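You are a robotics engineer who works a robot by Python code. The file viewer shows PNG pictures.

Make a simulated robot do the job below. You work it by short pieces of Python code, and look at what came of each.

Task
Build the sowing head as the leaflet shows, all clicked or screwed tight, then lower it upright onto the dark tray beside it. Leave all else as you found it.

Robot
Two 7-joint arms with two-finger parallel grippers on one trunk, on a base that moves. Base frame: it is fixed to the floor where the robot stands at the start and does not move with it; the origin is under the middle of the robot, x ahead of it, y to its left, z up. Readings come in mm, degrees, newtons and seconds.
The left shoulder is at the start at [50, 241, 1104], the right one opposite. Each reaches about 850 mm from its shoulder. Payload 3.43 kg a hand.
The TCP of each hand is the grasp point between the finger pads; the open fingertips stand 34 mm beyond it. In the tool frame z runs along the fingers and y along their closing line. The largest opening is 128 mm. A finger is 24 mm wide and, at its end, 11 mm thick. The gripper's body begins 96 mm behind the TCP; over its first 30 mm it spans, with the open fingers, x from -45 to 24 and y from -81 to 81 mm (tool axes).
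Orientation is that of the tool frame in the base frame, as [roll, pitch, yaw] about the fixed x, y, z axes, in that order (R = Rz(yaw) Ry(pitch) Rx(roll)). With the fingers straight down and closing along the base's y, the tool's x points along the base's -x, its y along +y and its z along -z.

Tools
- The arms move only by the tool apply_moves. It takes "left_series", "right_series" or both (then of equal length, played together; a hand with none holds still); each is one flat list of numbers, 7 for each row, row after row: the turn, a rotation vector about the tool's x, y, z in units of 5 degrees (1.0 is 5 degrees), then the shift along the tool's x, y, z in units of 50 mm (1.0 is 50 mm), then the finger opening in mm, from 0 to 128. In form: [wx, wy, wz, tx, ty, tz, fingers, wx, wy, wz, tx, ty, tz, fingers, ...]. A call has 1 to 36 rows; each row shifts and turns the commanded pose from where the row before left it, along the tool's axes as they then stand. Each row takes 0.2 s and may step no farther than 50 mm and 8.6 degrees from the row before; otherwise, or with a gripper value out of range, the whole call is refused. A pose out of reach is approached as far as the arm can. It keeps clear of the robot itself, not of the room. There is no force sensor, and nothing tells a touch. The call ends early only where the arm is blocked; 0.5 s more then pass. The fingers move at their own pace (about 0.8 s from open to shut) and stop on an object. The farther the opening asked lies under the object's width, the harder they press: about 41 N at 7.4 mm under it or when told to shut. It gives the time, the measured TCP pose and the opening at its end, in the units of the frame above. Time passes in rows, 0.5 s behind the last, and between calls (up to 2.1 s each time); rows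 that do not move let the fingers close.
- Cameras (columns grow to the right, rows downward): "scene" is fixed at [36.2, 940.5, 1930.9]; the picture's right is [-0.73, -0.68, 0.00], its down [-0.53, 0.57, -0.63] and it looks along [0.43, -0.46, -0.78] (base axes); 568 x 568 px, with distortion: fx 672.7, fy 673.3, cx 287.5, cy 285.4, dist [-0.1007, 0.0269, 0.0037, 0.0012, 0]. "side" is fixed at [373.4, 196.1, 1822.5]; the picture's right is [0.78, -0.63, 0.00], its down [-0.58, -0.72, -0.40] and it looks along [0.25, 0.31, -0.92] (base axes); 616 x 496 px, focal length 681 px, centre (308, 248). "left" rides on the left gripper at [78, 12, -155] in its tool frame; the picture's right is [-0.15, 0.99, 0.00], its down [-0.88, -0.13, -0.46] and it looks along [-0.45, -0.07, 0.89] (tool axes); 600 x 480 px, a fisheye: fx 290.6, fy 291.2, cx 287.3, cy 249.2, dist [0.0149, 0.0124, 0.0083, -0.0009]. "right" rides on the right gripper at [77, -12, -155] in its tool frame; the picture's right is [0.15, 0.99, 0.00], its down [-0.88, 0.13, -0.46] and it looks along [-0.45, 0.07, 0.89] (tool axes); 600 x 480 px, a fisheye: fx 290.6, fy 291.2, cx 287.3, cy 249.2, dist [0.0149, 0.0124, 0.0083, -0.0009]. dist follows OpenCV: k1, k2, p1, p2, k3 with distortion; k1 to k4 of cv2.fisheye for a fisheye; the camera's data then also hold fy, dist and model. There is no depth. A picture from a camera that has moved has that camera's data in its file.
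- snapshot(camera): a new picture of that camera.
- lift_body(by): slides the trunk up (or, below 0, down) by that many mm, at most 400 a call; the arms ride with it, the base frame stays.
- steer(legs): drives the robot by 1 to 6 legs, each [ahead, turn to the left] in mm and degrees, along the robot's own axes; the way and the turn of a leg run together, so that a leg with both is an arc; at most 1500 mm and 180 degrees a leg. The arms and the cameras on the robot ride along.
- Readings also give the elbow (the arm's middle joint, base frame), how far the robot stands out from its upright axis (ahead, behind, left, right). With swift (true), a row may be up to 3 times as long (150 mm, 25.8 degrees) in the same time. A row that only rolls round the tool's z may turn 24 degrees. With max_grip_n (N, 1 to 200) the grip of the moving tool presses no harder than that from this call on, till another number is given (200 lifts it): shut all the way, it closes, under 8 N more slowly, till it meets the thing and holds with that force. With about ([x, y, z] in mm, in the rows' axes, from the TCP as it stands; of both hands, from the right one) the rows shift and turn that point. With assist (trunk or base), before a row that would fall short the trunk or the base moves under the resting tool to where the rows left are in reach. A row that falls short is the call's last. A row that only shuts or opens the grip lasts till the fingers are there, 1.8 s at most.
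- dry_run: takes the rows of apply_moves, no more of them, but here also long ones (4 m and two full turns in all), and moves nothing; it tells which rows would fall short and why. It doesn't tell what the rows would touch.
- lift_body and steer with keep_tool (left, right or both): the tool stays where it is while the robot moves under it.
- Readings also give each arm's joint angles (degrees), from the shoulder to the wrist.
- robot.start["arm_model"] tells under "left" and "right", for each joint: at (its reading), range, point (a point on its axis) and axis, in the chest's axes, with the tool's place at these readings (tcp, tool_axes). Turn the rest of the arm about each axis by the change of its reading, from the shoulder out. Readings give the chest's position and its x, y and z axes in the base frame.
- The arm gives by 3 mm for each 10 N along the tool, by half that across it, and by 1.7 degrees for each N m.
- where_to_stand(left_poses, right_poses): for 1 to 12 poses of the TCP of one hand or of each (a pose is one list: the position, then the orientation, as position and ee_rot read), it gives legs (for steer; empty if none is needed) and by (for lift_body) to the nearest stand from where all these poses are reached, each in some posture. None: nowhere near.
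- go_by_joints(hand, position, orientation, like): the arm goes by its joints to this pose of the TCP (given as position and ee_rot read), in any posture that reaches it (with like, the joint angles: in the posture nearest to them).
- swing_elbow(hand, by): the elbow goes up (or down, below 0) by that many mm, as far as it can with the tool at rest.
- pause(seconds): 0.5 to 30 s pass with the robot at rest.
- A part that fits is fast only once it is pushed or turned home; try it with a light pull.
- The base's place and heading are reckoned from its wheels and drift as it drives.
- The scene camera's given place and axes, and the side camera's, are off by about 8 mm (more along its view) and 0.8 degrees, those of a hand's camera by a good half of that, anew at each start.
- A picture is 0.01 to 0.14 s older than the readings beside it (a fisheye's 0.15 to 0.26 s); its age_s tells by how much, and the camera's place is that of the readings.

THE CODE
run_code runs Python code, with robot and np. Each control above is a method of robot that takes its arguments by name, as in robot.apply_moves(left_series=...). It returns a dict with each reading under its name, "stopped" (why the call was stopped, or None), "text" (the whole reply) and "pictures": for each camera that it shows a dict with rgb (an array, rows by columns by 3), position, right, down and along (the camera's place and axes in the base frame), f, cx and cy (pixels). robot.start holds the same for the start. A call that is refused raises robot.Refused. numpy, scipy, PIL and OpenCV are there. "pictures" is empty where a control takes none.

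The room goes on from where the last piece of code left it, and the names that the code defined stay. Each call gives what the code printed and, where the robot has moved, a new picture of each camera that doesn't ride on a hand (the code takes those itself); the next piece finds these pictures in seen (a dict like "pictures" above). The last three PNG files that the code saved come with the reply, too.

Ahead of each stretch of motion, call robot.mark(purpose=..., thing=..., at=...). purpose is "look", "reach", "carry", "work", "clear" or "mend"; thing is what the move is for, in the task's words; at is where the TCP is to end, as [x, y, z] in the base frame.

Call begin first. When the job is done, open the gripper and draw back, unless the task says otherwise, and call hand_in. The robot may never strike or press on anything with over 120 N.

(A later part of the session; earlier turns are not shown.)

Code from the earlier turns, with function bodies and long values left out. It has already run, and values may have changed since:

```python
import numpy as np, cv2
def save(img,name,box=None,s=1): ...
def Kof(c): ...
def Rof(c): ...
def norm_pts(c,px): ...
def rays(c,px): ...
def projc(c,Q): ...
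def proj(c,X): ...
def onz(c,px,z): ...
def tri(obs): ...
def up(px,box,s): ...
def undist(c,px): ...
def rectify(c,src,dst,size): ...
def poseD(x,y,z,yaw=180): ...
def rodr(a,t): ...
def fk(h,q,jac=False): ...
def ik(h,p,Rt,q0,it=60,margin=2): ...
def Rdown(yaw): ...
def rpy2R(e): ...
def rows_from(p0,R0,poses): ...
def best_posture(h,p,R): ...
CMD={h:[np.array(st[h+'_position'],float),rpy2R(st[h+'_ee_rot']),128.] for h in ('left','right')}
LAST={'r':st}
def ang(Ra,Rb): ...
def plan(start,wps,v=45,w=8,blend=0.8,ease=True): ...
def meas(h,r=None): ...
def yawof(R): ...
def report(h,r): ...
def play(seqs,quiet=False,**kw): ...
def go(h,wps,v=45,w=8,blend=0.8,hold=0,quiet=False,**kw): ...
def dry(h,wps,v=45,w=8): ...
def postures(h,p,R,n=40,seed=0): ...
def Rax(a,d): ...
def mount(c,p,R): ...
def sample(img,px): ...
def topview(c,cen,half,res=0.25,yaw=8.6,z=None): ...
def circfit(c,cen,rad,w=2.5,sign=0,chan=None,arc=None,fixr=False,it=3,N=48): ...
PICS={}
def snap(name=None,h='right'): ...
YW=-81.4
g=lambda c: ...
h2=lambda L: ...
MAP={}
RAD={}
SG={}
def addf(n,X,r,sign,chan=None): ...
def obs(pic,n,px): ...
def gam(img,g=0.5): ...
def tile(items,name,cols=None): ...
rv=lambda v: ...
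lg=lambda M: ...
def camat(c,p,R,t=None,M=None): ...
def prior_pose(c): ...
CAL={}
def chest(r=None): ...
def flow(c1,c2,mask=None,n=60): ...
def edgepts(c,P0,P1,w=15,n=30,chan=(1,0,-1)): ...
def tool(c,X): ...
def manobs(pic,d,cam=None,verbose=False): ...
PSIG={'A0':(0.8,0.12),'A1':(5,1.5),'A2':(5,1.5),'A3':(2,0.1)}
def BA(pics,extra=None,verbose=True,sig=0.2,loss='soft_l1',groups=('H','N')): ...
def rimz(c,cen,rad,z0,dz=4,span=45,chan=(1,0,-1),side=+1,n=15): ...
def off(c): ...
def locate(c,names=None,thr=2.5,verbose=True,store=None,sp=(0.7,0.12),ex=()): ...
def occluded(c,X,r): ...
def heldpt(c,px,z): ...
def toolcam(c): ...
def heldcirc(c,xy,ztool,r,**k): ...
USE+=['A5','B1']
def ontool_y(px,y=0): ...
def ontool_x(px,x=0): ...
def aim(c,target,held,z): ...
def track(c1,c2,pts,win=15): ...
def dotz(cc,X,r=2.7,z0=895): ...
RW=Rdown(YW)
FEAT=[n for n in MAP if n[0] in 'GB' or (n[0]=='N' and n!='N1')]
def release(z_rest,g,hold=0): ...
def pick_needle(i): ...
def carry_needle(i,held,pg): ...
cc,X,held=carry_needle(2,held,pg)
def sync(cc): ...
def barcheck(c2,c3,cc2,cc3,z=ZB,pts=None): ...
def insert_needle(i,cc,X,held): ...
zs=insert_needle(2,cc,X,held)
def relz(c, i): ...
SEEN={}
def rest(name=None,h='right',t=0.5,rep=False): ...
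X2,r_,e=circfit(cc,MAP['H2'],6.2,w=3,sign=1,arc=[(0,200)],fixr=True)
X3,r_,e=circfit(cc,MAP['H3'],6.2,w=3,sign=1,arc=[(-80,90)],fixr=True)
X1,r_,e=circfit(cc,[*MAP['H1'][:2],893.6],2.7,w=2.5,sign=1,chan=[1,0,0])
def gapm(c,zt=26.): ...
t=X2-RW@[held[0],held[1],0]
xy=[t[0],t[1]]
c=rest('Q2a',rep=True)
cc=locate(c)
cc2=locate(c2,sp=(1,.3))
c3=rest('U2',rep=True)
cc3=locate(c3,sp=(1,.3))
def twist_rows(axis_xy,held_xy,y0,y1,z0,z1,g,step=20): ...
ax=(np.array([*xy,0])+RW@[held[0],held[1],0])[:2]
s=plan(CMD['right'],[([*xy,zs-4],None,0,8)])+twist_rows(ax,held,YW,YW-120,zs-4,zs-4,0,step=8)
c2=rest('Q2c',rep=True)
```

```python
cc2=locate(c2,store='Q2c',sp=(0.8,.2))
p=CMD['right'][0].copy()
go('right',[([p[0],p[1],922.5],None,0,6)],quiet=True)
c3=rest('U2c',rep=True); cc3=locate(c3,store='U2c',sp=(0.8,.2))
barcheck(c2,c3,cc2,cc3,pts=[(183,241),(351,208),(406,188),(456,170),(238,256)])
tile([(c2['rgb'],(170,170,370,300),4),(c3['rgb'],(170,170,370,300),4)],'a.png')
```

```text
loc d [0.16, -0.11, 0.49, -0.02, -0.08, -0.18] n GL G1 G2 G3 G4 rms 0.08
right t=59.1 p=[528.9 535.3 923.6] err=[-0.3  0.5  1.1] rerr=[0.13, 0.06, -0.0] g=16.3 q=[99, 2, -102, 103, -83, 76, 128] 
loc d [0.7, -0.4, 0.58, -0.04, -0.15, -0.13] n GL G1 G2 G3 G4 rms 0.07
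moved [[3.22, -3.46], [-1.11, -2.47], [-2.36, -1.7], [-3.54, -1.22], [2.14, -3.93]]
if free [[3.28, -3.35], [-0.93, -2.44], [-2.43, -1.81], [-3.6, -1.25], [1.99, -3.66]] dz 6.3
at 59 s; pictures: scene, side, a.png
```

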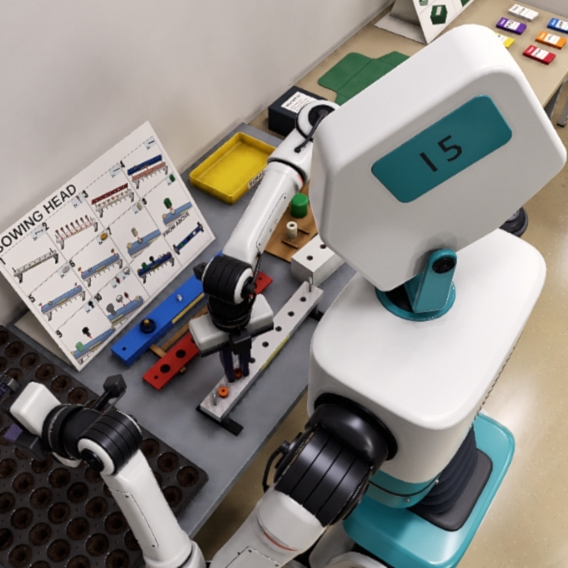

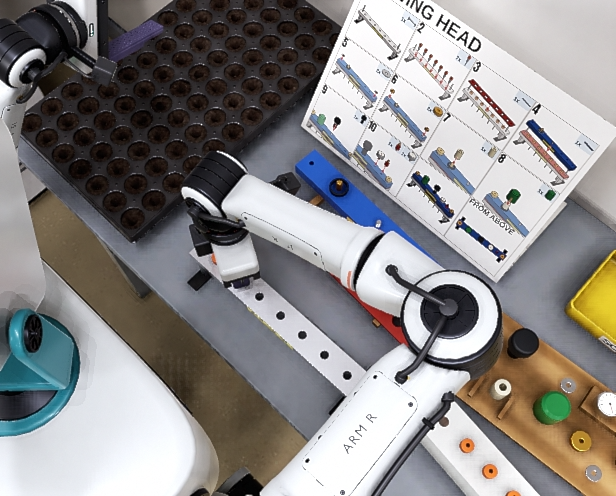

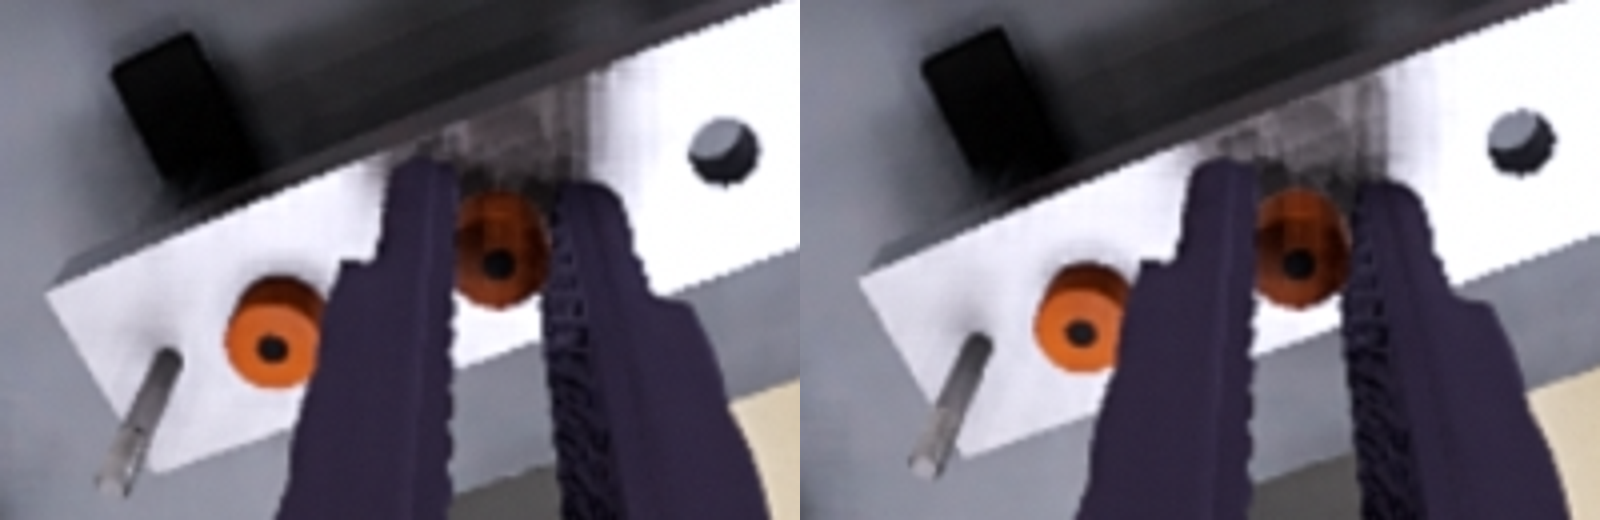

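```python
for i in range(3,8): addf(f'J{i}',MAP[f'H{i}']+[0.8*(7-i)/4,-.2,0],6.2,1)
addf('K1',[521.9,577.3,893.6],2.7,1,[1,0,0])
NEW=[f'J{i}' for i in range(3,8)]+['K1']
def addobs(pic,names,arc=None,fixr=False):
    cc=locate(PICS[pic],store=pic,verbose=False)
    for n in names:
        X,r_,e=circfit(cc,MAP[n],RAD[n],w=2.5,sign=SG[n][0],chan=SG[n][1],arc=arc,fixr=fixr)
        print(pic,n,X-MAP[n],round(r_,2),round(e,2))
        if e<0.25: obs(pic,n,proj(cc,X)[0])
addobs('Q2c',NEW); addobs('U2c',NEW); addobs('W2',['K1']); addobs('Q2a',['K1']); addobs('U2',['K1'])
SS=SEEN['U2c']
for k,nm,base in (('scene','S1','S0'),('side','D1','D0')):
    PICS[nm]=SS[k]
USE2=USE+['P2','W2','Q2a','U2','Q2c','U2c']
PSIG.update({'B1':(1.5,.2),'A5':(.5,.08),'A0':(1.2,.15)})
sd=BA(USE2,groups=('H','N','J'))
for n in ('H1','H7','J3','J7','K1','N3','G1','BL'): print(n,MAP[n],sd[n])
for k in ('Q2c','U2c'):
    print(k,'bottom',np.round(rimz(CAL[k],MAP['K1'],9,MAP['J3'][2],5,span=30,chan=(0,1,1)),1),'top far',np.round(rimz(CAL[k],MAP['K1'],9,MAP['K1'][2],5,span=30,side=-1,chan=(0,1,1)),1))
print('block N3',np.round(rimz(CAL['A4'],MAP['N3'],9,884,6,chan=(0,1,1)),1),np.round(rimz(CAL['A4'],MAP['N3'],9,895,5,side=-1,chan=(0,1,1)),1))
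```

```text
Q2c J3 [0.1 0.1 0. ] 6.19 0.1
Q2c J4 [-0.1 -0.1  0. ] 6.18 0.08
Q2c J5 [-0.1 -0.2  0. ] 6.24 0.09
Q2c J6 [-0.2 -0.6  0. ] 6.16 0.1
Q2c J7 [-0.1 -0.8  0. ] 6.23 0.08
Q2c K1 [-0.5  0.6  0. ] 2.75 0.04
U2c J3 [0.1 0.1 0. ] 6.17 0.1
U2c J4 [-0.2 -0.3  0. ] 6.14 0.13
U2c J5 [-0.1 -0.3  0. ] 6.18 0.08
U2c J6 [-0.3 -0.8  0. ] 6.24 0.08
U2c J7 [-0.2 -1.   0. ] 6.21 0.08
U2c K1 [-0.5  0.6  0. ] 2.75 0.04
W2 K1 [ 0. -0.  0.] 2.74 0.06
Q2a K1 [ 0.1 -0.1  0. ] 2.84 0.06
U2 K1 [-0.4  0.   0. ] 2.8 0.04
cost 49.9 mount [-0.03, -4.02, 1.08, 0.09, -0.29, 0.51, 0.08, -0.09, 0.95] sd [0.43, 0.29, 0.89, 0.09, 0.07, 0.07, 0.16, 0.68, 0.18]
A0 [0.66, -0.33, 0.03, 0.04, -0.01, -0.09] rms 0.12
A1 [0.47, -0.1, -0.1, 0.07, -0.24, -0.11] rms 0.1
A2 [0.48, 3.8, 0.61, 0.23, 0.24, 1.09] rms 0.07
A3 [0.07, -1.15, 1.88, -0.02, 0.04, 0.09] rms 0.05
A4 [-0.07, -0.28, -0.15, -0.03, 0.01, 0.05] rms 0.05
S0 [7.85, -4.16, 0.47, 0.09, 0.47, -0.51] rms 0.12
D0 [6.66, -3.78, -5.52, 0.08, -0.26, 0.02] rms 0.09
A5 [-0.19, 0.28, -0.13, -0.0, -0.0, 0.03] rms 0.06
B1 [-0.26, 1.03, -0.73, -0.02, -0.0, -0.02] rms 0.05
P2 [0.03, 0.1, 0.17, 0.02, -0.02, 0.0] rms 0.07
W2 [0.01, -0.25, 0.17, -0.02, -0.03, -0.03] rms 0.07
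Q2a [-0.62, 0.37, -0.19, 0.04, -0.0, -0.05] rms 0.08
U2 [0.4, -0.07, -0.12, 0.0, 0.03, 0.06] rms 0.09
Q2c [-0.17, 0.1, 0.06, 0.01, 0.01, -0.05] rms 0.04
U2c [0.44, -0.19, 0.13, 0.0, -0.03, -0.01] rms 0.04
H1 [520.2 578.2 881.7] [0.3 0.3 1. ]
H7 [558.9 326.1 881.7] [0.2 0.3 1. ]
J3 [533.2 493.5 879.4] [ 5.7  2.2 15.1]
J7 [558.6 323.  879.4] [ 3.8 15.4 15.1]
K1 [521.4 577.9 894.2] [0.3 0.3 0.9]
N3 [620.4 153.9 895.9] [0.4 0.5 1. ]
G1 [662.  601.1 838.2] [0.3 0.3 1. ]
BL [742.5 631.3 857.5] [0.5 0.4 1.1]
Q2c bottom [882.6   0.2] top far [892.7   0.3]
U2c bottom [882.4   0.2] top far [892.8   0.3]
block N3 [884.2   0.3] [894.5   0.2]
at 59 s; pictures: none, as the robot has not moved
```

```python
def pick_needle(i,yawback=False):
    n=f'N{i}'; N=MAP[n]; p0=CMD['right'][0].copy()
    pg=np.array([N[0]-0.3,N[1]-0.3,921.])
    robot.mark(purpose='reach',thing=f'needle {i}',at=pg.round().tolist())
    if yawback: w=[(p0+[0,0,24],None,26,30),(p0+[8,-25,54],Rdown(yawof(CMD['right'][1])+10),34),(pg+[0,30,48],RW,34)]
    else: w=[(p0+[0,0,22],None,32,30),(p0+[8,-25,52],None,34),(pg+[0,30,48],None,34)]
    s=plan(CMD['right'],w+[(pg+[0,0,24],RW,32,35),(pg,None,30,14)],v=48,blend=0.8)
    s+=[(pg,RW,30),(pg,RW,0)]
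    play({'right':s})
    if n in FEAT: FEAT.remove(n)
    c=rest(f'P{i}'); cc=locate(c,store=f'P{i}')
    zt=cc['P'][0][2]-N[2]; hd=heldcirc(c,(0,0),zt,2.7,w=2.2,sign=1,chan=[1,0,0]); print('held',hd,'expected',tool(cc,N))
    return hd[0],pg
robot.mark(purpose='clear',thing='needle 2',at=[528,536,942])
p=CMD['right'][0].copy(); R_=CMD['right'][1]
play({'right':[([p[0],p[1],918],R_,0),([p[0],p[1],915.5],R_,0),([p[0],p[1],915.5],R_,25)]},quiet=True)
held,pg=pick_needle(3,True)
save(PICS['P3']['rgb'],'a.png',None,1.5)
```

```text
right t=65.1 p=[620.4 153.9 920. ] err=[ 0.3  0.3 -1. ] rerr=[0.05, 0.31, 0.4] g=16.2 q=[94, 75, -100, 121, -92, 84, -44] 
loc d [0.46, -0.43, -0.14, -0.05, -0.05, 0.05] n GR G7 BR B2 rms 0.1
held (array([-0.5, -0.3, 24.4]), np.float64(2.7870868020051125), 0.06697231294697836) expected [ 0.4 -1.  24.4]
at 66 s; pictures: scene, side, a.png
```

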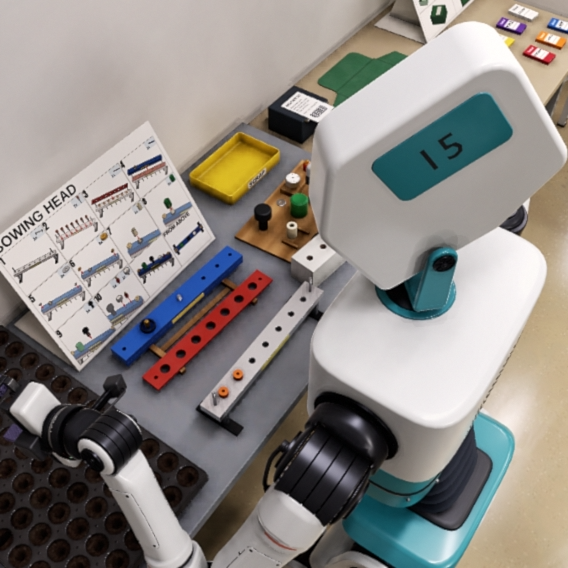

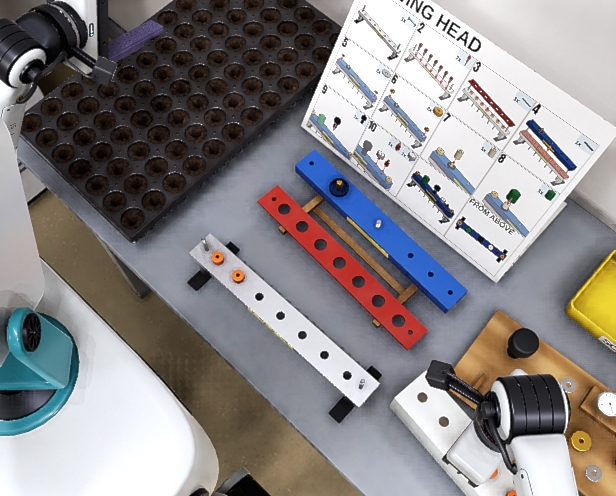

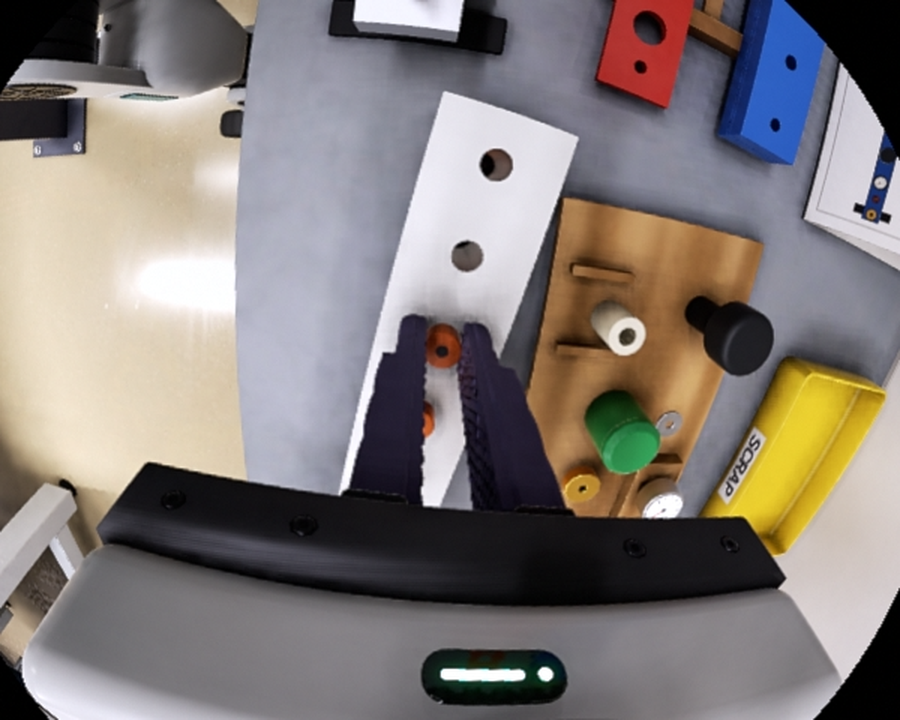

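```python
CMD['right'][1]=Rax('z',0.2)@CMD['right'][1]
ZB=881.8
def carry_needle(i,held,pg,H=None):
    H=MAP[f'H{i}'] if H is None else H; t=H-RW@held
    robot.mark(purpose='carry',thing=f'needle {i}',at=[round(t[0]),round(t[1]),919])
    via=np.array([606,292,1000.]); T=np.array([t[0],t[1],997.]); d=(T-via)/np.linalg.norm(T-via)
    go('right',[(pg+[0,0,25],RW,0,25),(pg+[0,0,80],None,0),(via,None,0),(T-25*d,None,0),(T,None,0,18)],v=46,blend=0.8,quiet=True)
    c=rest(f'V{i}',rep=True); cc=locate(c,store=f'V{i}')
    X,r_,e=circfit(cc,[H[0],H[1],ZB],6.2,w=3,sign=1,arc=[(-45,235)])
    zt=held[2]; hd=heldcirc(c,held[:2],zt,2.7,w=2.2,sign=1,chan=[1,0,0])[0]
    print('hole',X,X-H,round(r_,2),round(e,2),'in tool',tool(cc,X),'held',hd)
    save(c['rgb'],'a.png',(230,100,370,270),5)
    return cc,X,hd
cc,X,held=carry_needle(3,held,pg)
```

```text
right t=69.0 p=[532.7 493.9 997.2] err=[-0.5 -0.9  0.2] rerr=[-0.06, 0.4, -0.2] g=16.2 q=[104, 12, -94, 110, -77, 85, 7] 
loc d [0.41, -0.03, 0.15, -0.03, -0.05, 0.05] n GL G1 G2 G3 G4 BL B2 G5 rms 0.06
hole [534.  493.7 881.8] [ 0.9 -0.6  0.1] 6.09 0.11 in tool [ -0.5   1.3 115.8] held [-0.5 -0.3 24.4]
at 69 s; pictures: scene, side, a.png
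```

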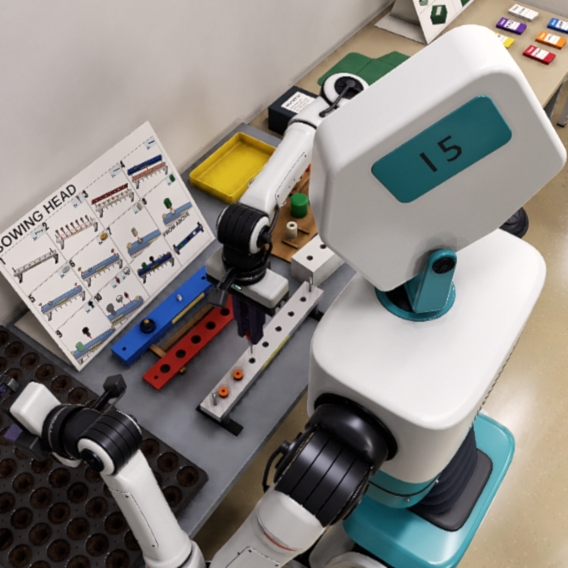

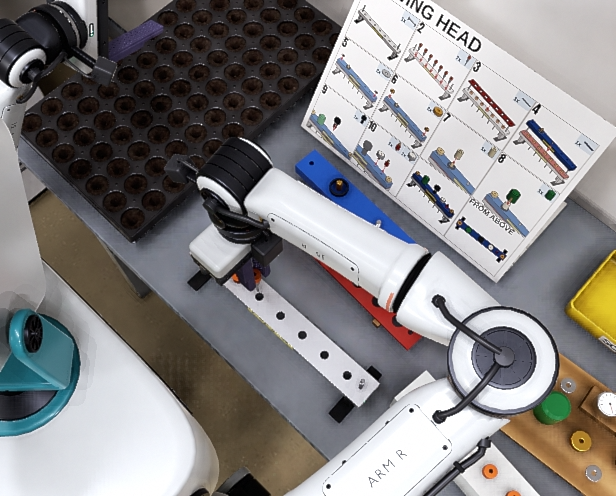

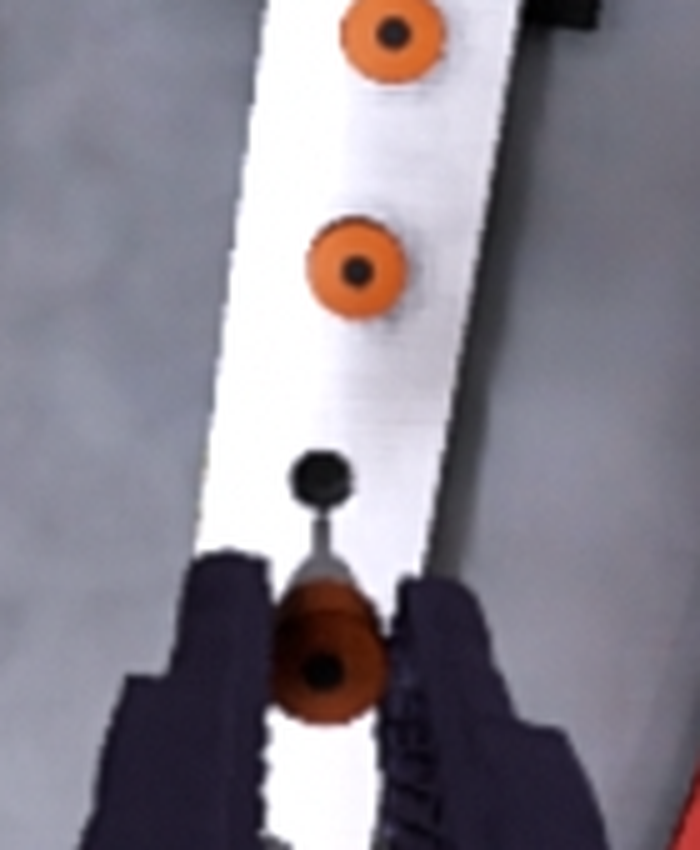

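```python
print('tip',ontool_x(up((321,515),(230,100),5),-0.5))
def insert_needle(i,cc,X,held,press=7.5,pull=True):
    zs=ZB+12.3+held[2]
    t=aim(cc,X,[held[0],held[1],40],zs); xy=[t[0],t[1]]; zs=t[2]
    robot.mark(purpose='work',thing=f'needle {i}',at=[round(t[0]),round(t[1]),round(zs)])
    go('right',[([*xy,985],None,0,20),([*xy,zs+28],None,0,28),([*xy,zs+2],None,0,11),([*xy,zs-press],None,0,5)],quiet=True)
    c2=rest(f'Q{i}',rep=True); cc2=locate(c2,sp=(1,.3)); print('home z',round(zs,1),'hole in tool',tool(cc2,X),gapm(c2,held[2]) if i<7 else '')
    if not pull: return zs
    go('right',[([*xy,zs+4],None,0,8)],quiet=True)
    c3=rest(f'U{i}',rep=True); cc3=locate(c3,sp=(1,.3)); print(gapm(c3,held[2]) if i<7 else '')
    barcheck(c2,c3,cc2,cc3)
    tile([(c2['rgb'],(230,60,370,290),4),(c3['rgb'],(230,60,370,290),4)],'b.png')
    return zs
zs=insert_needle(3,cc,X,held)
```

```text
tip [-0.5  0.8 93.4]
right t=71.2 p=[533.6 494.  918.1] err=[-0.8 -0.9  7.7] rerr=[-0.31, 0.05, -0.1] g=16.2 q=[97, 10, -102, 110, -87, 78, 8] 
loc d [0.2, -0.84, -0.7, 0.1, -0.07, 0.11] n GL G1 G2 G3 G4 BL G5 rms 0.1
home z 917.9 hole in tool [ 0.1 -0.2 35.6] (np.float64(42.15), [43.77, -0.06], [-1.32, -0.04])
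right t=72.6 p=[535.4 495.6 922.3] err=[1.  0.7 0.4] rerr=[-0.21, 0.07, -0.1] g=16.2 q=[98, 10, -102, 110, -86, 78, 8] 
loc d [0.0, -0.66, -0.45, 0.08, 0.01, 0.02] n GL G1 G2 G3 G4 BL G5 rms 0.09
(np.float64(40.21), [41.81, -1.27], [-1.31, -0.03])
moved [[-0.9, 2.39], [-0.78, 1.82], [-0.76, 1.06], [-2.09, 2.24], [-1.44, 1.6], [-0.84, 1.07], [-2.25, 2.57], [-0.82, 1.15]]
if free [[-2.44, 3.08], [-2.26, 2.59], [-2.16, 2.07], [-3.2, 2.49], [-3.01, 2.38], [-2.64, 1.78], [-3.22, 2.64], [-2.62, 1.61]] dz 3.9
at 73 s; pictures: scene, side, b.png
```

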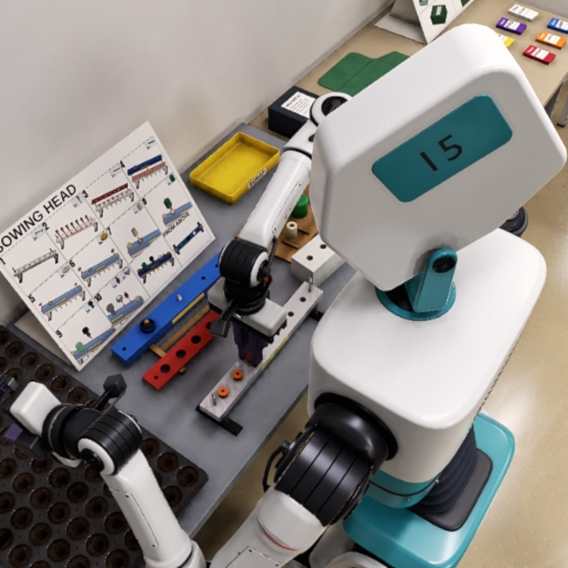

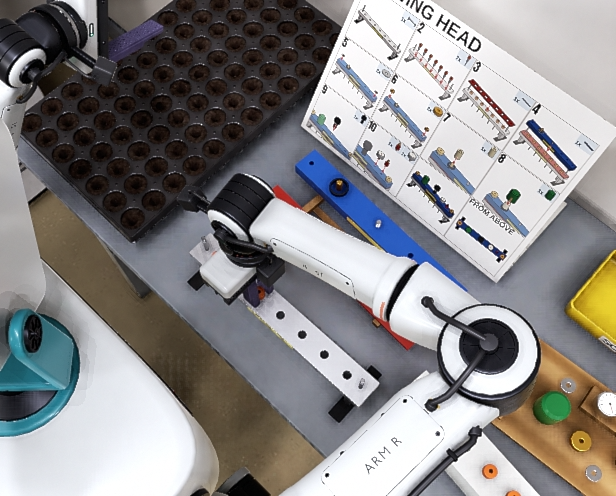

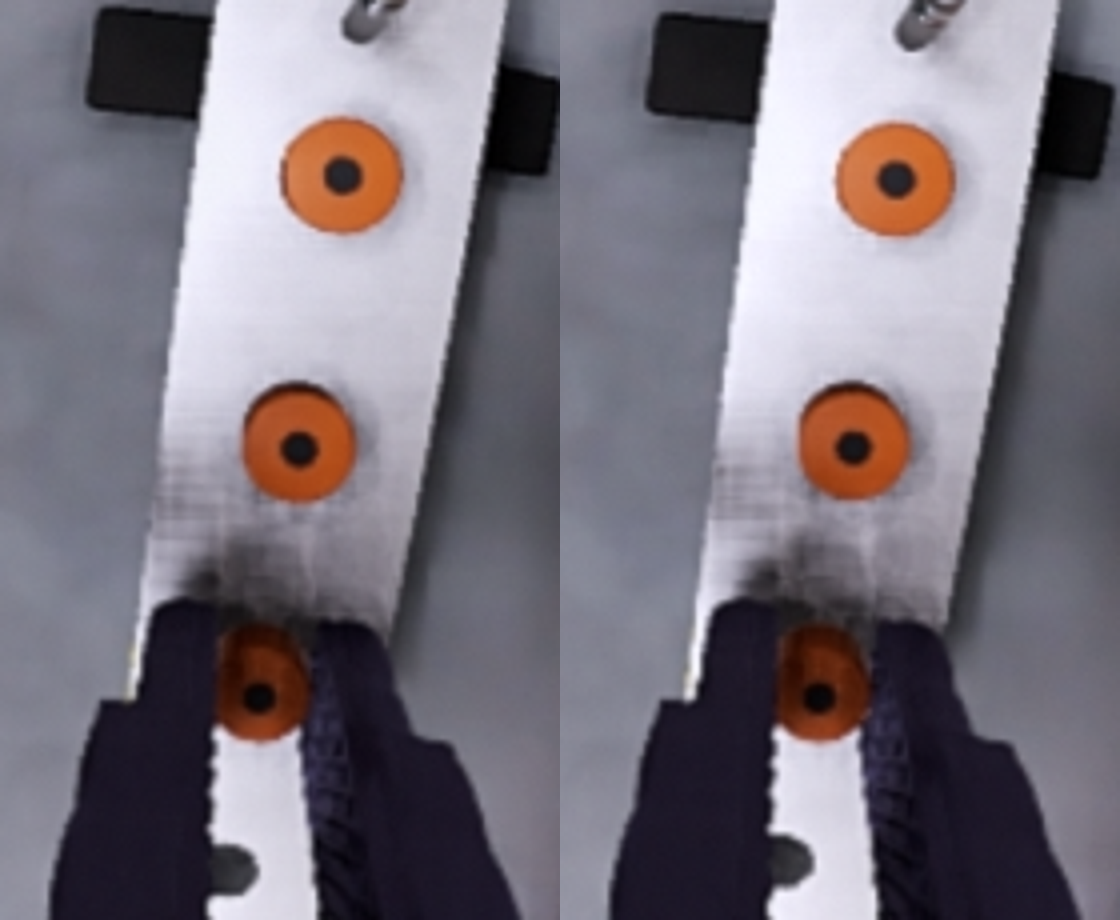

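```python
def set_and_release(zs,name,g=27):
    p=CMD['right'][0].copy(); R_=CMD['right'][1]
    robot.mark(purpose='clear',thing=name,at=[round(p[0]),round(p[1]),round(zs+25)])
    s=plan(CMD['right'],[([p[0],p[1],zs-0.5],None,0,6)]); s+=[(s[-1][0],R_,g)]
    play({'right':s},quiet=True)
set_and_release(zs,'needle 3')
held,pg=pick_needle(4)
cc,X,held=carry_needle(4,held,pg)
save(PICS['P4']['rgb'],'c.png',None,1.5)
# block top height from the empty holes
for n,pics in (('N1',['P2','P3','P4']),('N2',['P3','P4'])):
    ob=[]
    for k in pics:
        c_=locate(PICS[k],names=[f for f in FEAT if f[0]!='N'],verbose=False); Y,r_,e=circfit(c_,[*MAP[n][:2],883.5],7,w=3,sign=1); ob.append((c_,proj(c_,Y)[0])); print(k,n,Y-MAP[n],round(r_,2),round(e,2))
    print(tri(ob))
```

```text
right t=77.6 p=[621.8 112.2 921.8] err=[1.3 0.6 0.8] rerr=[-0.41, 0.04, 0.1] g=16.5 q=[99, 81, -105, 120, -92, 85, -52] 
loc d [-0.09, 0.23, 0.07, 0.02, -0.0, 0.03] n BR rms 0.01
held (array([-1.2, -0.2, 25.9]), np.float64(2.801013891837393), 0.05303688881191215) expected [-0.5 -1.1 25.9]
right t=81.4 p=[539.6 451.8 997.8] err=[-0.1 -1.6  0.8] rerr=[0.17, 0.23, -0.2] g=16.5 q=[106, 20, -96, 116, -76, 83, 4] 
loc d [0.38, 0.16, 0.07, -0.09, -0.07, 0.06] n GL G1 G2 G3 G4 BL G6 B2 G5 B1 rms 0.11
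hole [540.5 452.1 881.8] [ 0.8 -0.1  0.1] 6.12 0.08 in tool [ -0.5   1.4 116. ] held [-1.2 -0.2 25.9]
P2 N1 [  0.1  -0.2 -12.3] 7.06 0.05
P3 N1 [  0.1  -0.5 -12.3] 7.03 0.08
P4 N1 [  0.2  -0.1 -12.3] 7.07 0.05
(array([619.4, 237.5, 883.6]), array([0.1, 0.3, 0.2]))
P3 N2 [  0.1  -0.8 -12.3] 7.03 0.08
P4 N2 [  0.4  -0.3 -12.3] 7.05 0.06
(array([619.7, 195.5, 885.8]), array([0.1, 0.1]))
at 81 s; pictures: scene, side, a.png, c.png
```

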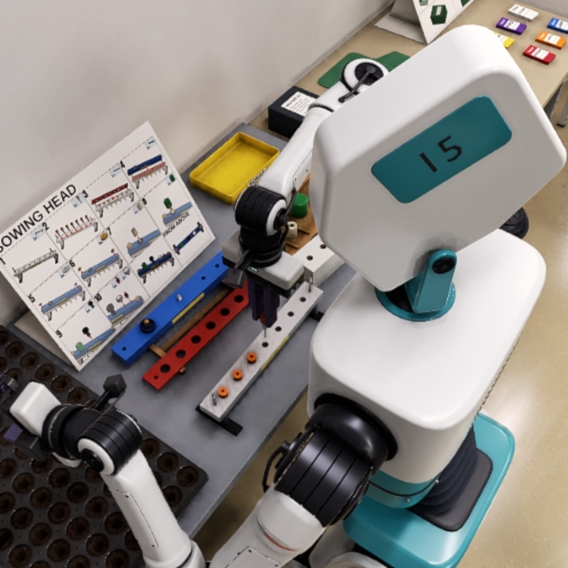

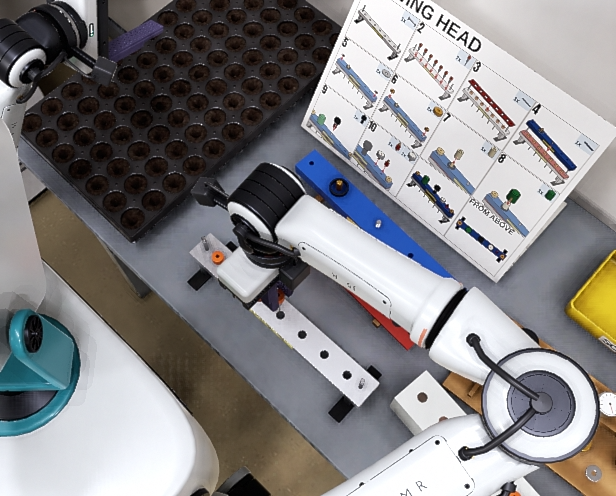

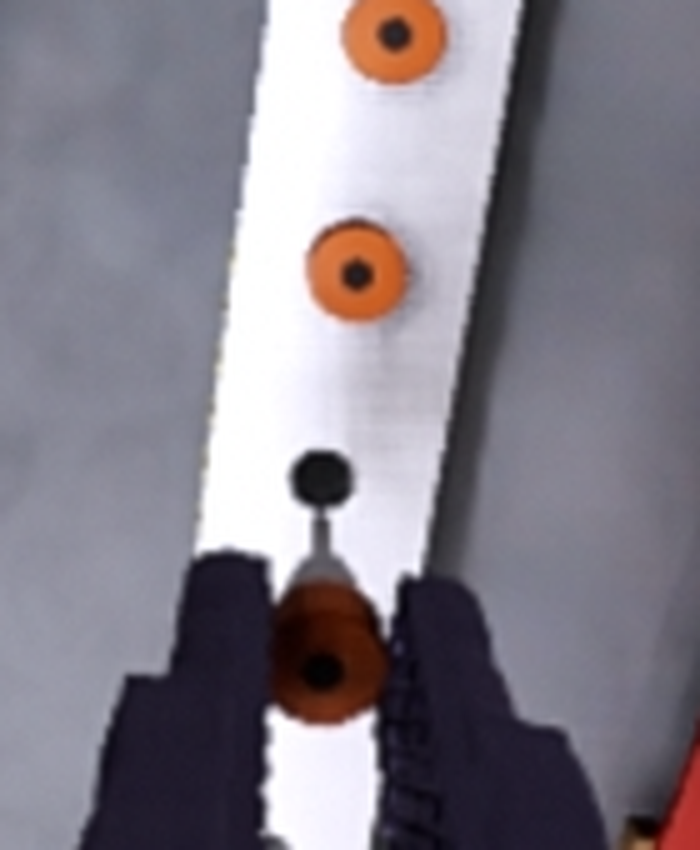

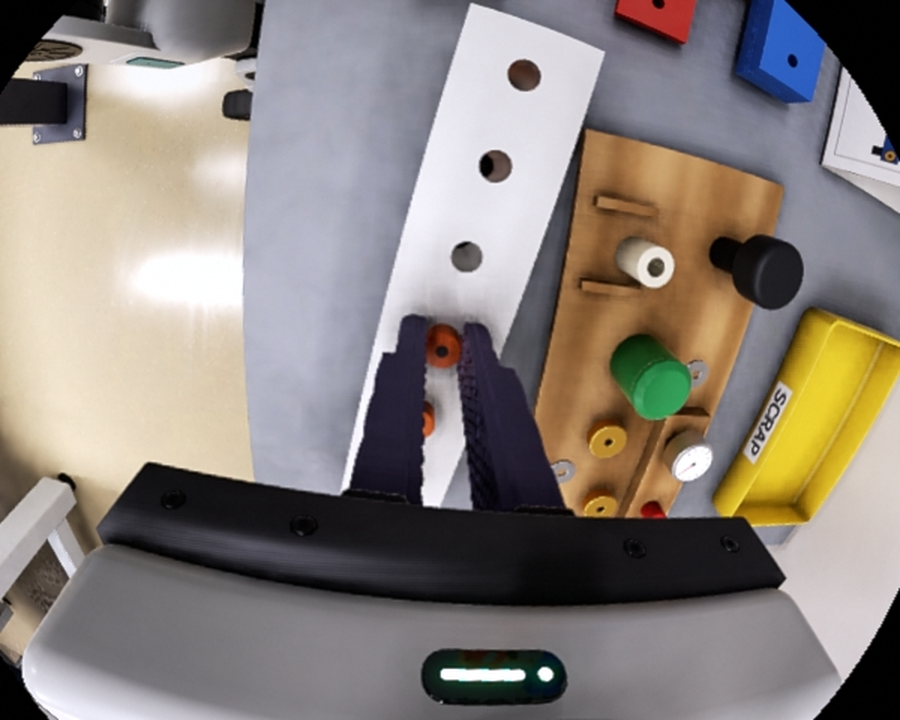

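```python
def blockhole(i):
    addf(f'O{i}',[*MAP[f'N{i}'][:2],883.6],7.05,1); FEAT.append(f'O{i}')
for i in (1,2,3,4): blockhole(i)
def seat_needle(i,cc,X,held):
    zs=ZB+12.3+held[2]
    t=aim(cc,X,[held[0],held[1],40],zs); xy=[t[0],t[1]]; zs=t[2]; R_=CMD['right'][1]
    robot.mark(purpose='carry',thing=f'needle {i}',at=[round(t[0]),round(t[1]),round(zs)])
    go('right',[([*xy,985],None,0,20),([*xy,zs+28],None,0,28),([*xy,zs+2],None,0,12),([*xy,zs-5],None,0,6)],quiet=True)
    r=LAST['r']; z=r['right_position'][2]; print(f'needle {i} stop z',z,'home',round(zs,1)); report('right',r)
    assert z<zs+2.0
    set_and_release(zs,f'needle {i}')
seat_needle(4,cc,X,held)
held,pg=pick_needle(5); blockhole(5)
cc,X,held=carry_needle(5,held,pg)
save(PICS['P5']['rgb'],'c.png',None,1.5)
```

```text
needle 4 stop z 920.0 home 919.2
right t=83.0 p=[541.4 452.  920. ] err=[ 0.5 -2.4  5.8] rerr=[-0.34, 0.25, -0.0] g=16.5 q=[99, 18, -104, 116, -86, 76, 6] 
right t=87.8 p=[622.7  69.8 920.5] err=[ 1.6  0.9 -0.5] rerr=[0.11, -0.08, 0.1] g=16.2 q=[99, 86, -105, 116, -92, 85, -60] 
loc d [-0.17, 0.52, -0.35, -0.0, 0.0, -0.02] n O2 O3 O4 rms 0.03
held (array([-0.7, -0.1, 24. ]), np.float64(2.808908578865311), 0.08736520364225475) expected [-1.5 -1.5 24. ]
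right t=91.7 p=[544.9 411.8 998.6] err=[-1.2  1.1  1.6] rerr=[-0.02, 0.1, 0.1] g=16.2 q=[108, 27, -98, 121, -76, 82, 1] 
loc d [1.03, 0.2, 0.07, 0.01, -0.09, -0.03] n GL GR G1 G2 G3 G4 G7 BL G6 BR B2 G5 B1 rms 0.09
hole [546.9 410.3 881.8] [0.8 0.3 0.1] 6.2 0.08 in tool [ -2.1   0.8 117. ] held [-0.6 -0.1 24. ]
at 92 s; pictures: scene, side, a.png, c.png
```

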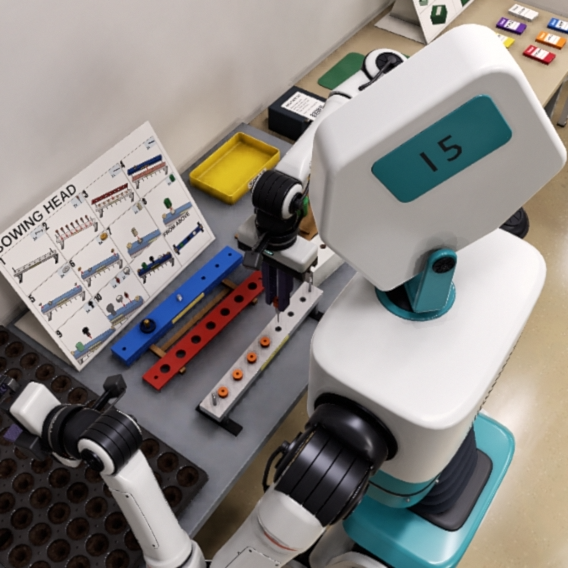

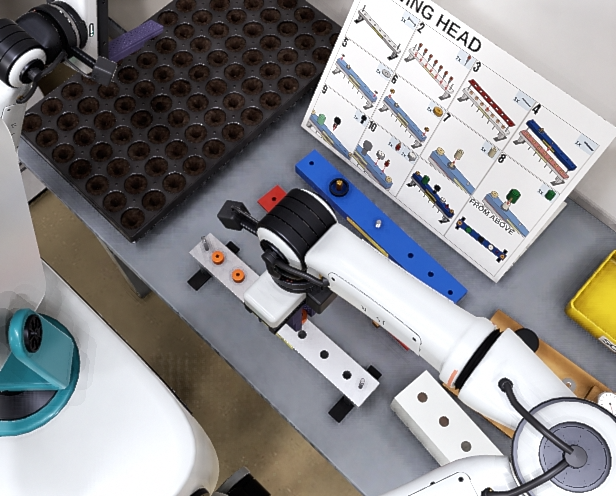

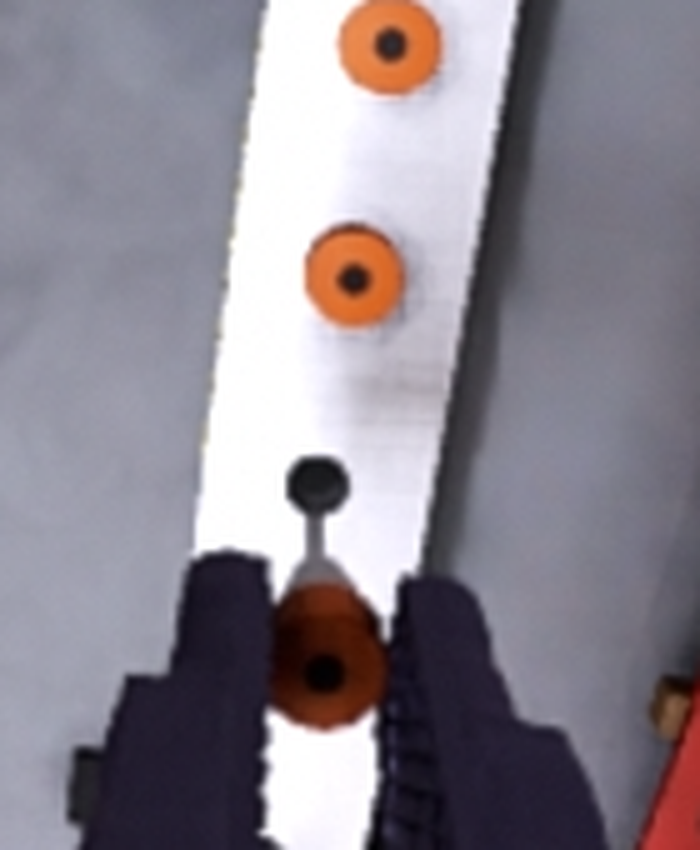

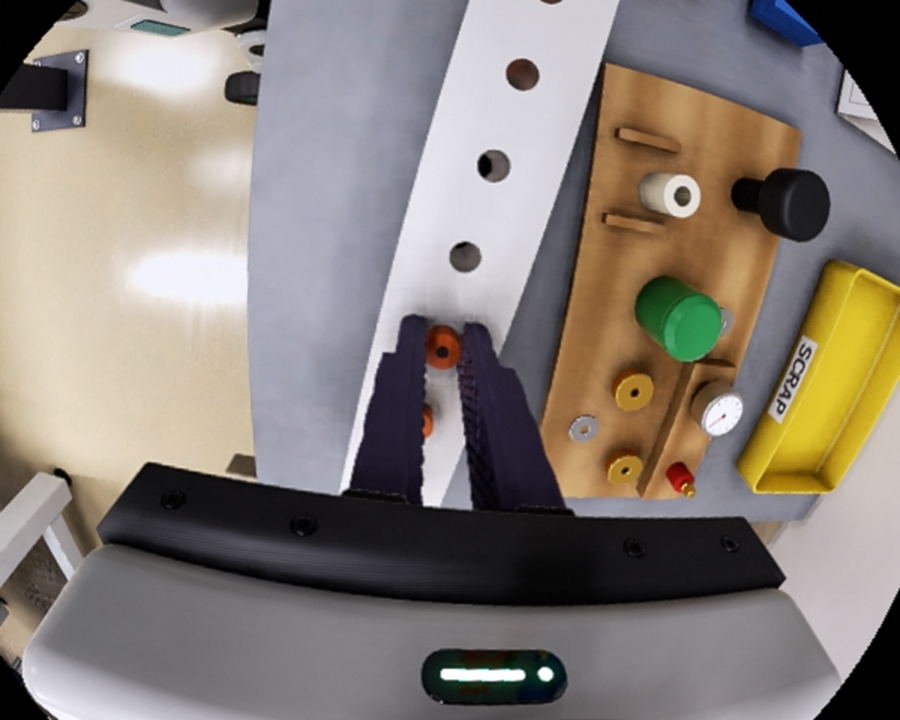

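```python
def carry_needle(i,held,pg,H=None):
    H=MAP[f'H{i}']+[0.7,0,0] if H is None else H; t=H-RW@held
    robot.mark(purpose='carry',thing=f'needle {i}',at=[round(t[0]),round(t[1]),919])
    via=np.array([603,325,1000.]); T=np.array([t[0],t[1],997.]); d=(T-via)/np.linalg.norm(T-via)
    go('right',[(pg+[0,0,25],RW,0,25),(pg+[0,0,80],None,0),(via,None,0),(T-22*d,None,0),(T,None,0,18)],v=46,blend=0.8,quiet=True)
    c=rest(f'V{i}',rep=True); cc=locate(c,store=f'V{i}')
    X,r_,e=circfit(cc,[H[0],H[1],ZB],6.2,w=3,sign=1,arc=[(-45,235)])
    zt=held[2]; hd=heldcirc(c,held[:2],zt,2.7,w=2.2,sign=1,chan=[1,0,0])[0]
    print('hole',X,X-H,round(r_,2),round(e,2),'in tool',tool(cc,X),'held',hd,'off',off(cc))
    save(c['rgb'],'a.png',(230,100,370,270),5)
    return cc,X,hd
seat_needle(5,cc,X,held)
MAP['N6']=np.array([621.7,27.5,895.9]); MAP['N7']=np.array([622.2,-14.6,895.9])
held,pg=pick_needle(6); blockhole(6)
cc,X,held=carry_needle(6,held,pg)
save(PICS['P6']['rgb'],'c.png',None,1.5)
```

```text
needle 5 stop z 918.2 home 916.3
right t=93.2 p=[545.5 410.4 918.2] err=[-1.7  1.   6.9] rerr=[0.28, 0.14, 0.2] g=16.2 q=[100, 26, -106, 122, -88, 75, 3] 
right t=98.0 p=[620.4  30.1 921.4] err=[-1.   2.9  0.4] rerr=[0.08, 0.11, -0.2] g=16.2 q=[102, 91, -107, 113, -92, 85, -68] 
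loc d [-0.31, -0.67, 0.53, -0.0, 0.01, -0.02] n O3 O4 O5 rms 0.19
held (array([-2.5, -0.1, 26.1]), np.float64(2.8602393392072014), 0.06670390420100891) expected [-2.3  0.9 26.1]
right t=101.8 p=[553.7 371.9 997.3] err=[0.7 1.3 0.3] rerr=[0.1, 0.01, -0.3] g=16.2 q=[110, 36, -100, 125, -76, 82, -3] 
loc d [0.38, 0.12, -0.96, -0.07, 0.01, 0.1] n GL G1 G2 G3 G4 G7 BL G6 G5 B1 rms 0.1
hole [553.1 368.2 881.8] [-0.1  0.   0.2] 6.01 0.12 in tool [ -3.7  -1.3 115. ] held [-2.5 -0.1 26.1] off [-0.9 -1.3  0.2]
at 102 s; pictures: scene, side, a.png, c.png
```

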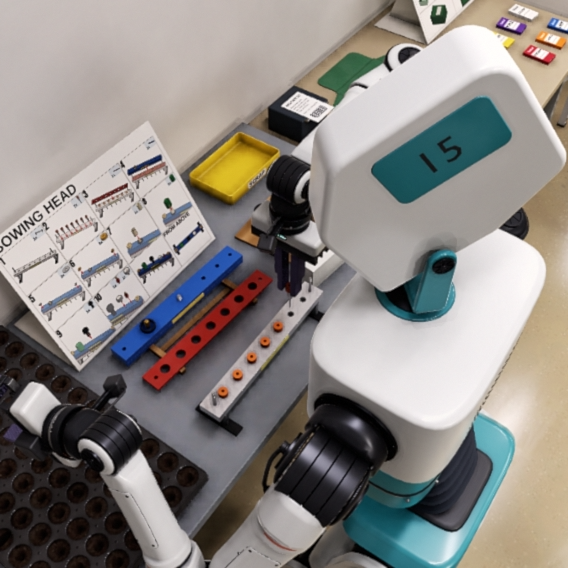

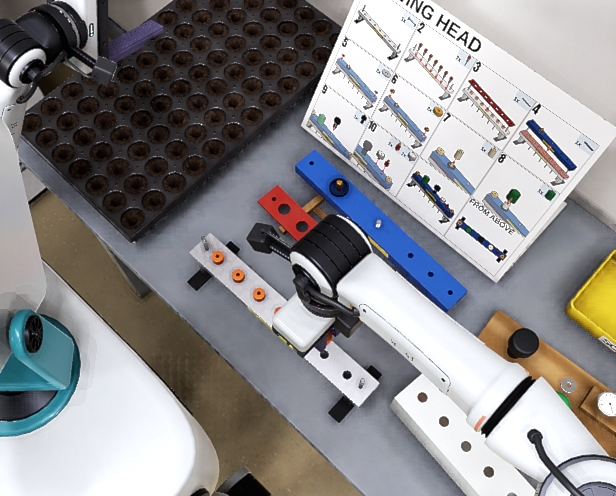

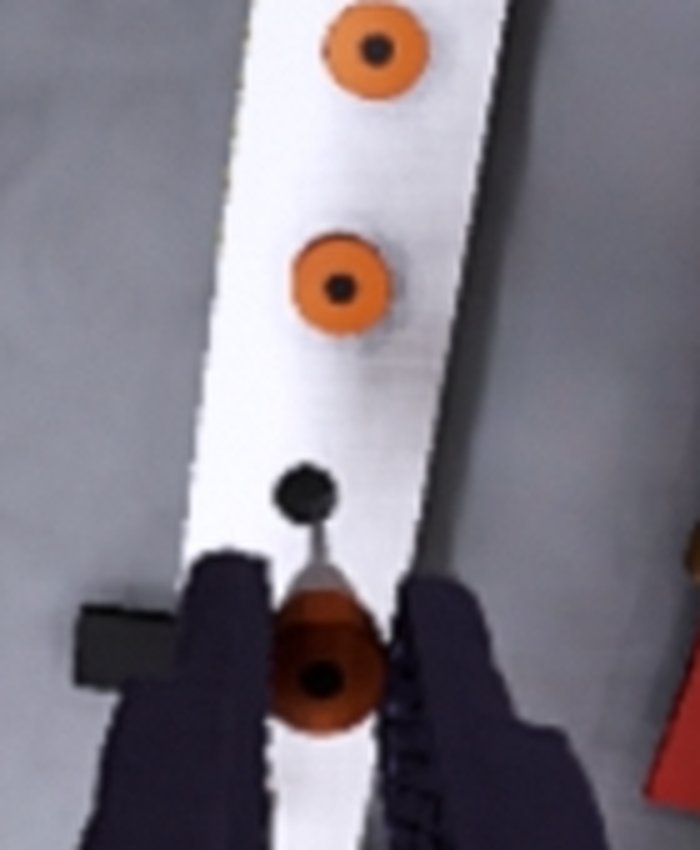

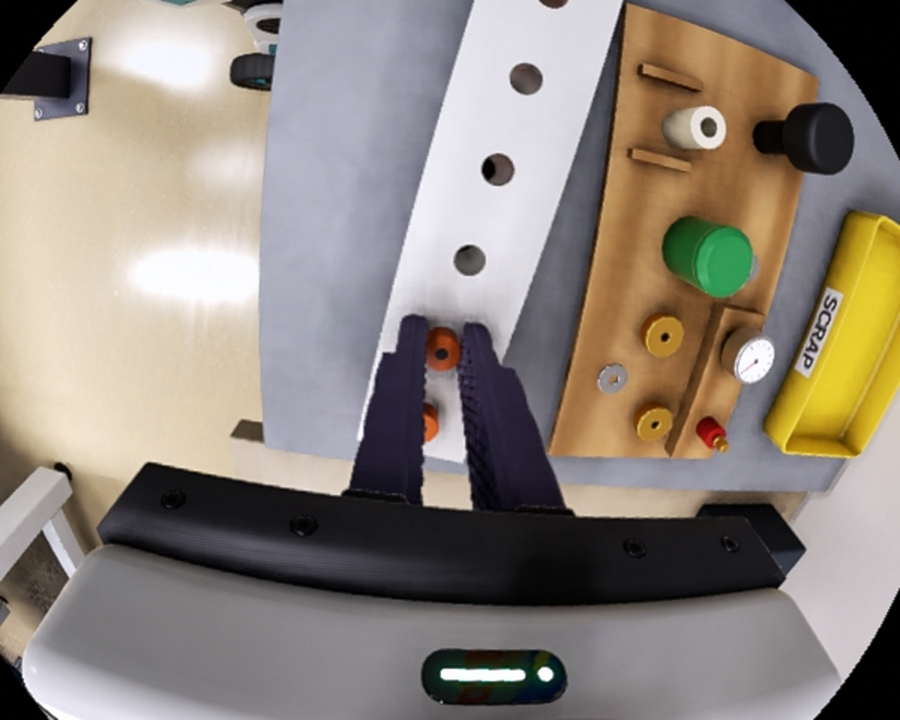

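```python
c_=locate(PICS['Q2'],verbose=False,sp=(1,.3))
print('left stud top',tri([(CAL['Q2c'],up((112,485),(170,170),4)),(CAL['W2'],up((468,234),(230,90),6))]))
print('left stud foot',tri([(CAL['Q2c'],up((168,360),(170,170),4)),(CAL['W2'],up((445,215),(230,90),6))]))
seat_needle(6,cc,X,held)
def pick_needle(i):
    n=f'N{i}'; N=MAP[n]; p0=CMD['right'][0].copy()
    pg=np.array([N[0]-0.3,N[1]-0.3,921.])
    robot.mark(purpose='reach',thing=f'needle {i}',at=pg.round().tolist())
    w=[(p0+[0,0,25],None,32,30),(p0+[12,-15,60],None,34),(pg+[0,30,52],None,34)]
    s=plan(CMD['right'],w+[(pg+[0,0,24],RW,32,35),(pg,None,30,14)],v=48,blend=0.8)
    s+=[(pg,RW,30),(pg,RW,0)]
    play({'right':s})
    if n in FEAT: FEAT.remove(n)
    c=rest(f'P{i}'); cc=locate(c,store=f'P{i}')
    zt=cc['P'][0][2]-N[2]; hd=heldcirc(c,(0,0),zt,2.7,w=2.2,sign=1,chan=[1,0,0]); print('held',hd,'expected',tool(cc,N))
    return hd[0],pg
held,pg=pick_needle(7); blockhole(7)
cc,X,held=carry_needle(7,held,pg,MAP['H7']+[.5,0,0])
save(PICS['P7']['rgb'],'c.png',None,2)
```

```text
left stud top (array([518.3, 602.1, 923.7]), array([0.1, 0.1]))
left stud foot (array([518.2, 602.1, 882.5]), array([0., 0.]))
needle 6 stop z 919.4 home 920.4
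right t=103.4 p=[552.4 370.2 919.4] err=[0.4 0.9 4. ] rerr=[-0.03, 0.2, -0.3] g=16.2 q=[102, 34, -108, 126, -88, 75, 0] 
right t=108.0 p=[619.9 -13.2 921.2] err=[-2.   1.7  0.2] rerr=[0.21, -0.07, -0.2] g=16.3 q=[103, 94, -107, 108, -92, 87, -77] 
loc d [0.73, -1.07, 0.58, 0.02, -0.01, 0.03] n O4 O5 O6 rms 0.28
held (array([-1.1, -0.2, 25.5]), np.float64(2.848743791464439), 0.067158536431692) expected [-0.8  1.4 25.5]
right t=112.0 p=[559.  328.5 998.1] err=[-0.5  1.3  1.1] rerr=[0.21, -0.07, -0.2] g=16.3 q=[112, 45, -102, 129, -76, 83, -9] 
loc d [1.23, -0.22, -0.42, -0.1, -0.01, 0.04] n G2 G4 G7 G6 BR B2 G5 B1 rms 0.11
hole [559.5 326.6 881.8] [0.  0.4 0.1] 6.01 0.13 in tool [ -2.1  -1.4 115.9] held [-1.1 -0.2 25.5] off [-1.  -1.6 -0.7]
at 112 s; pictures: scene, side, a.png, c.png
```

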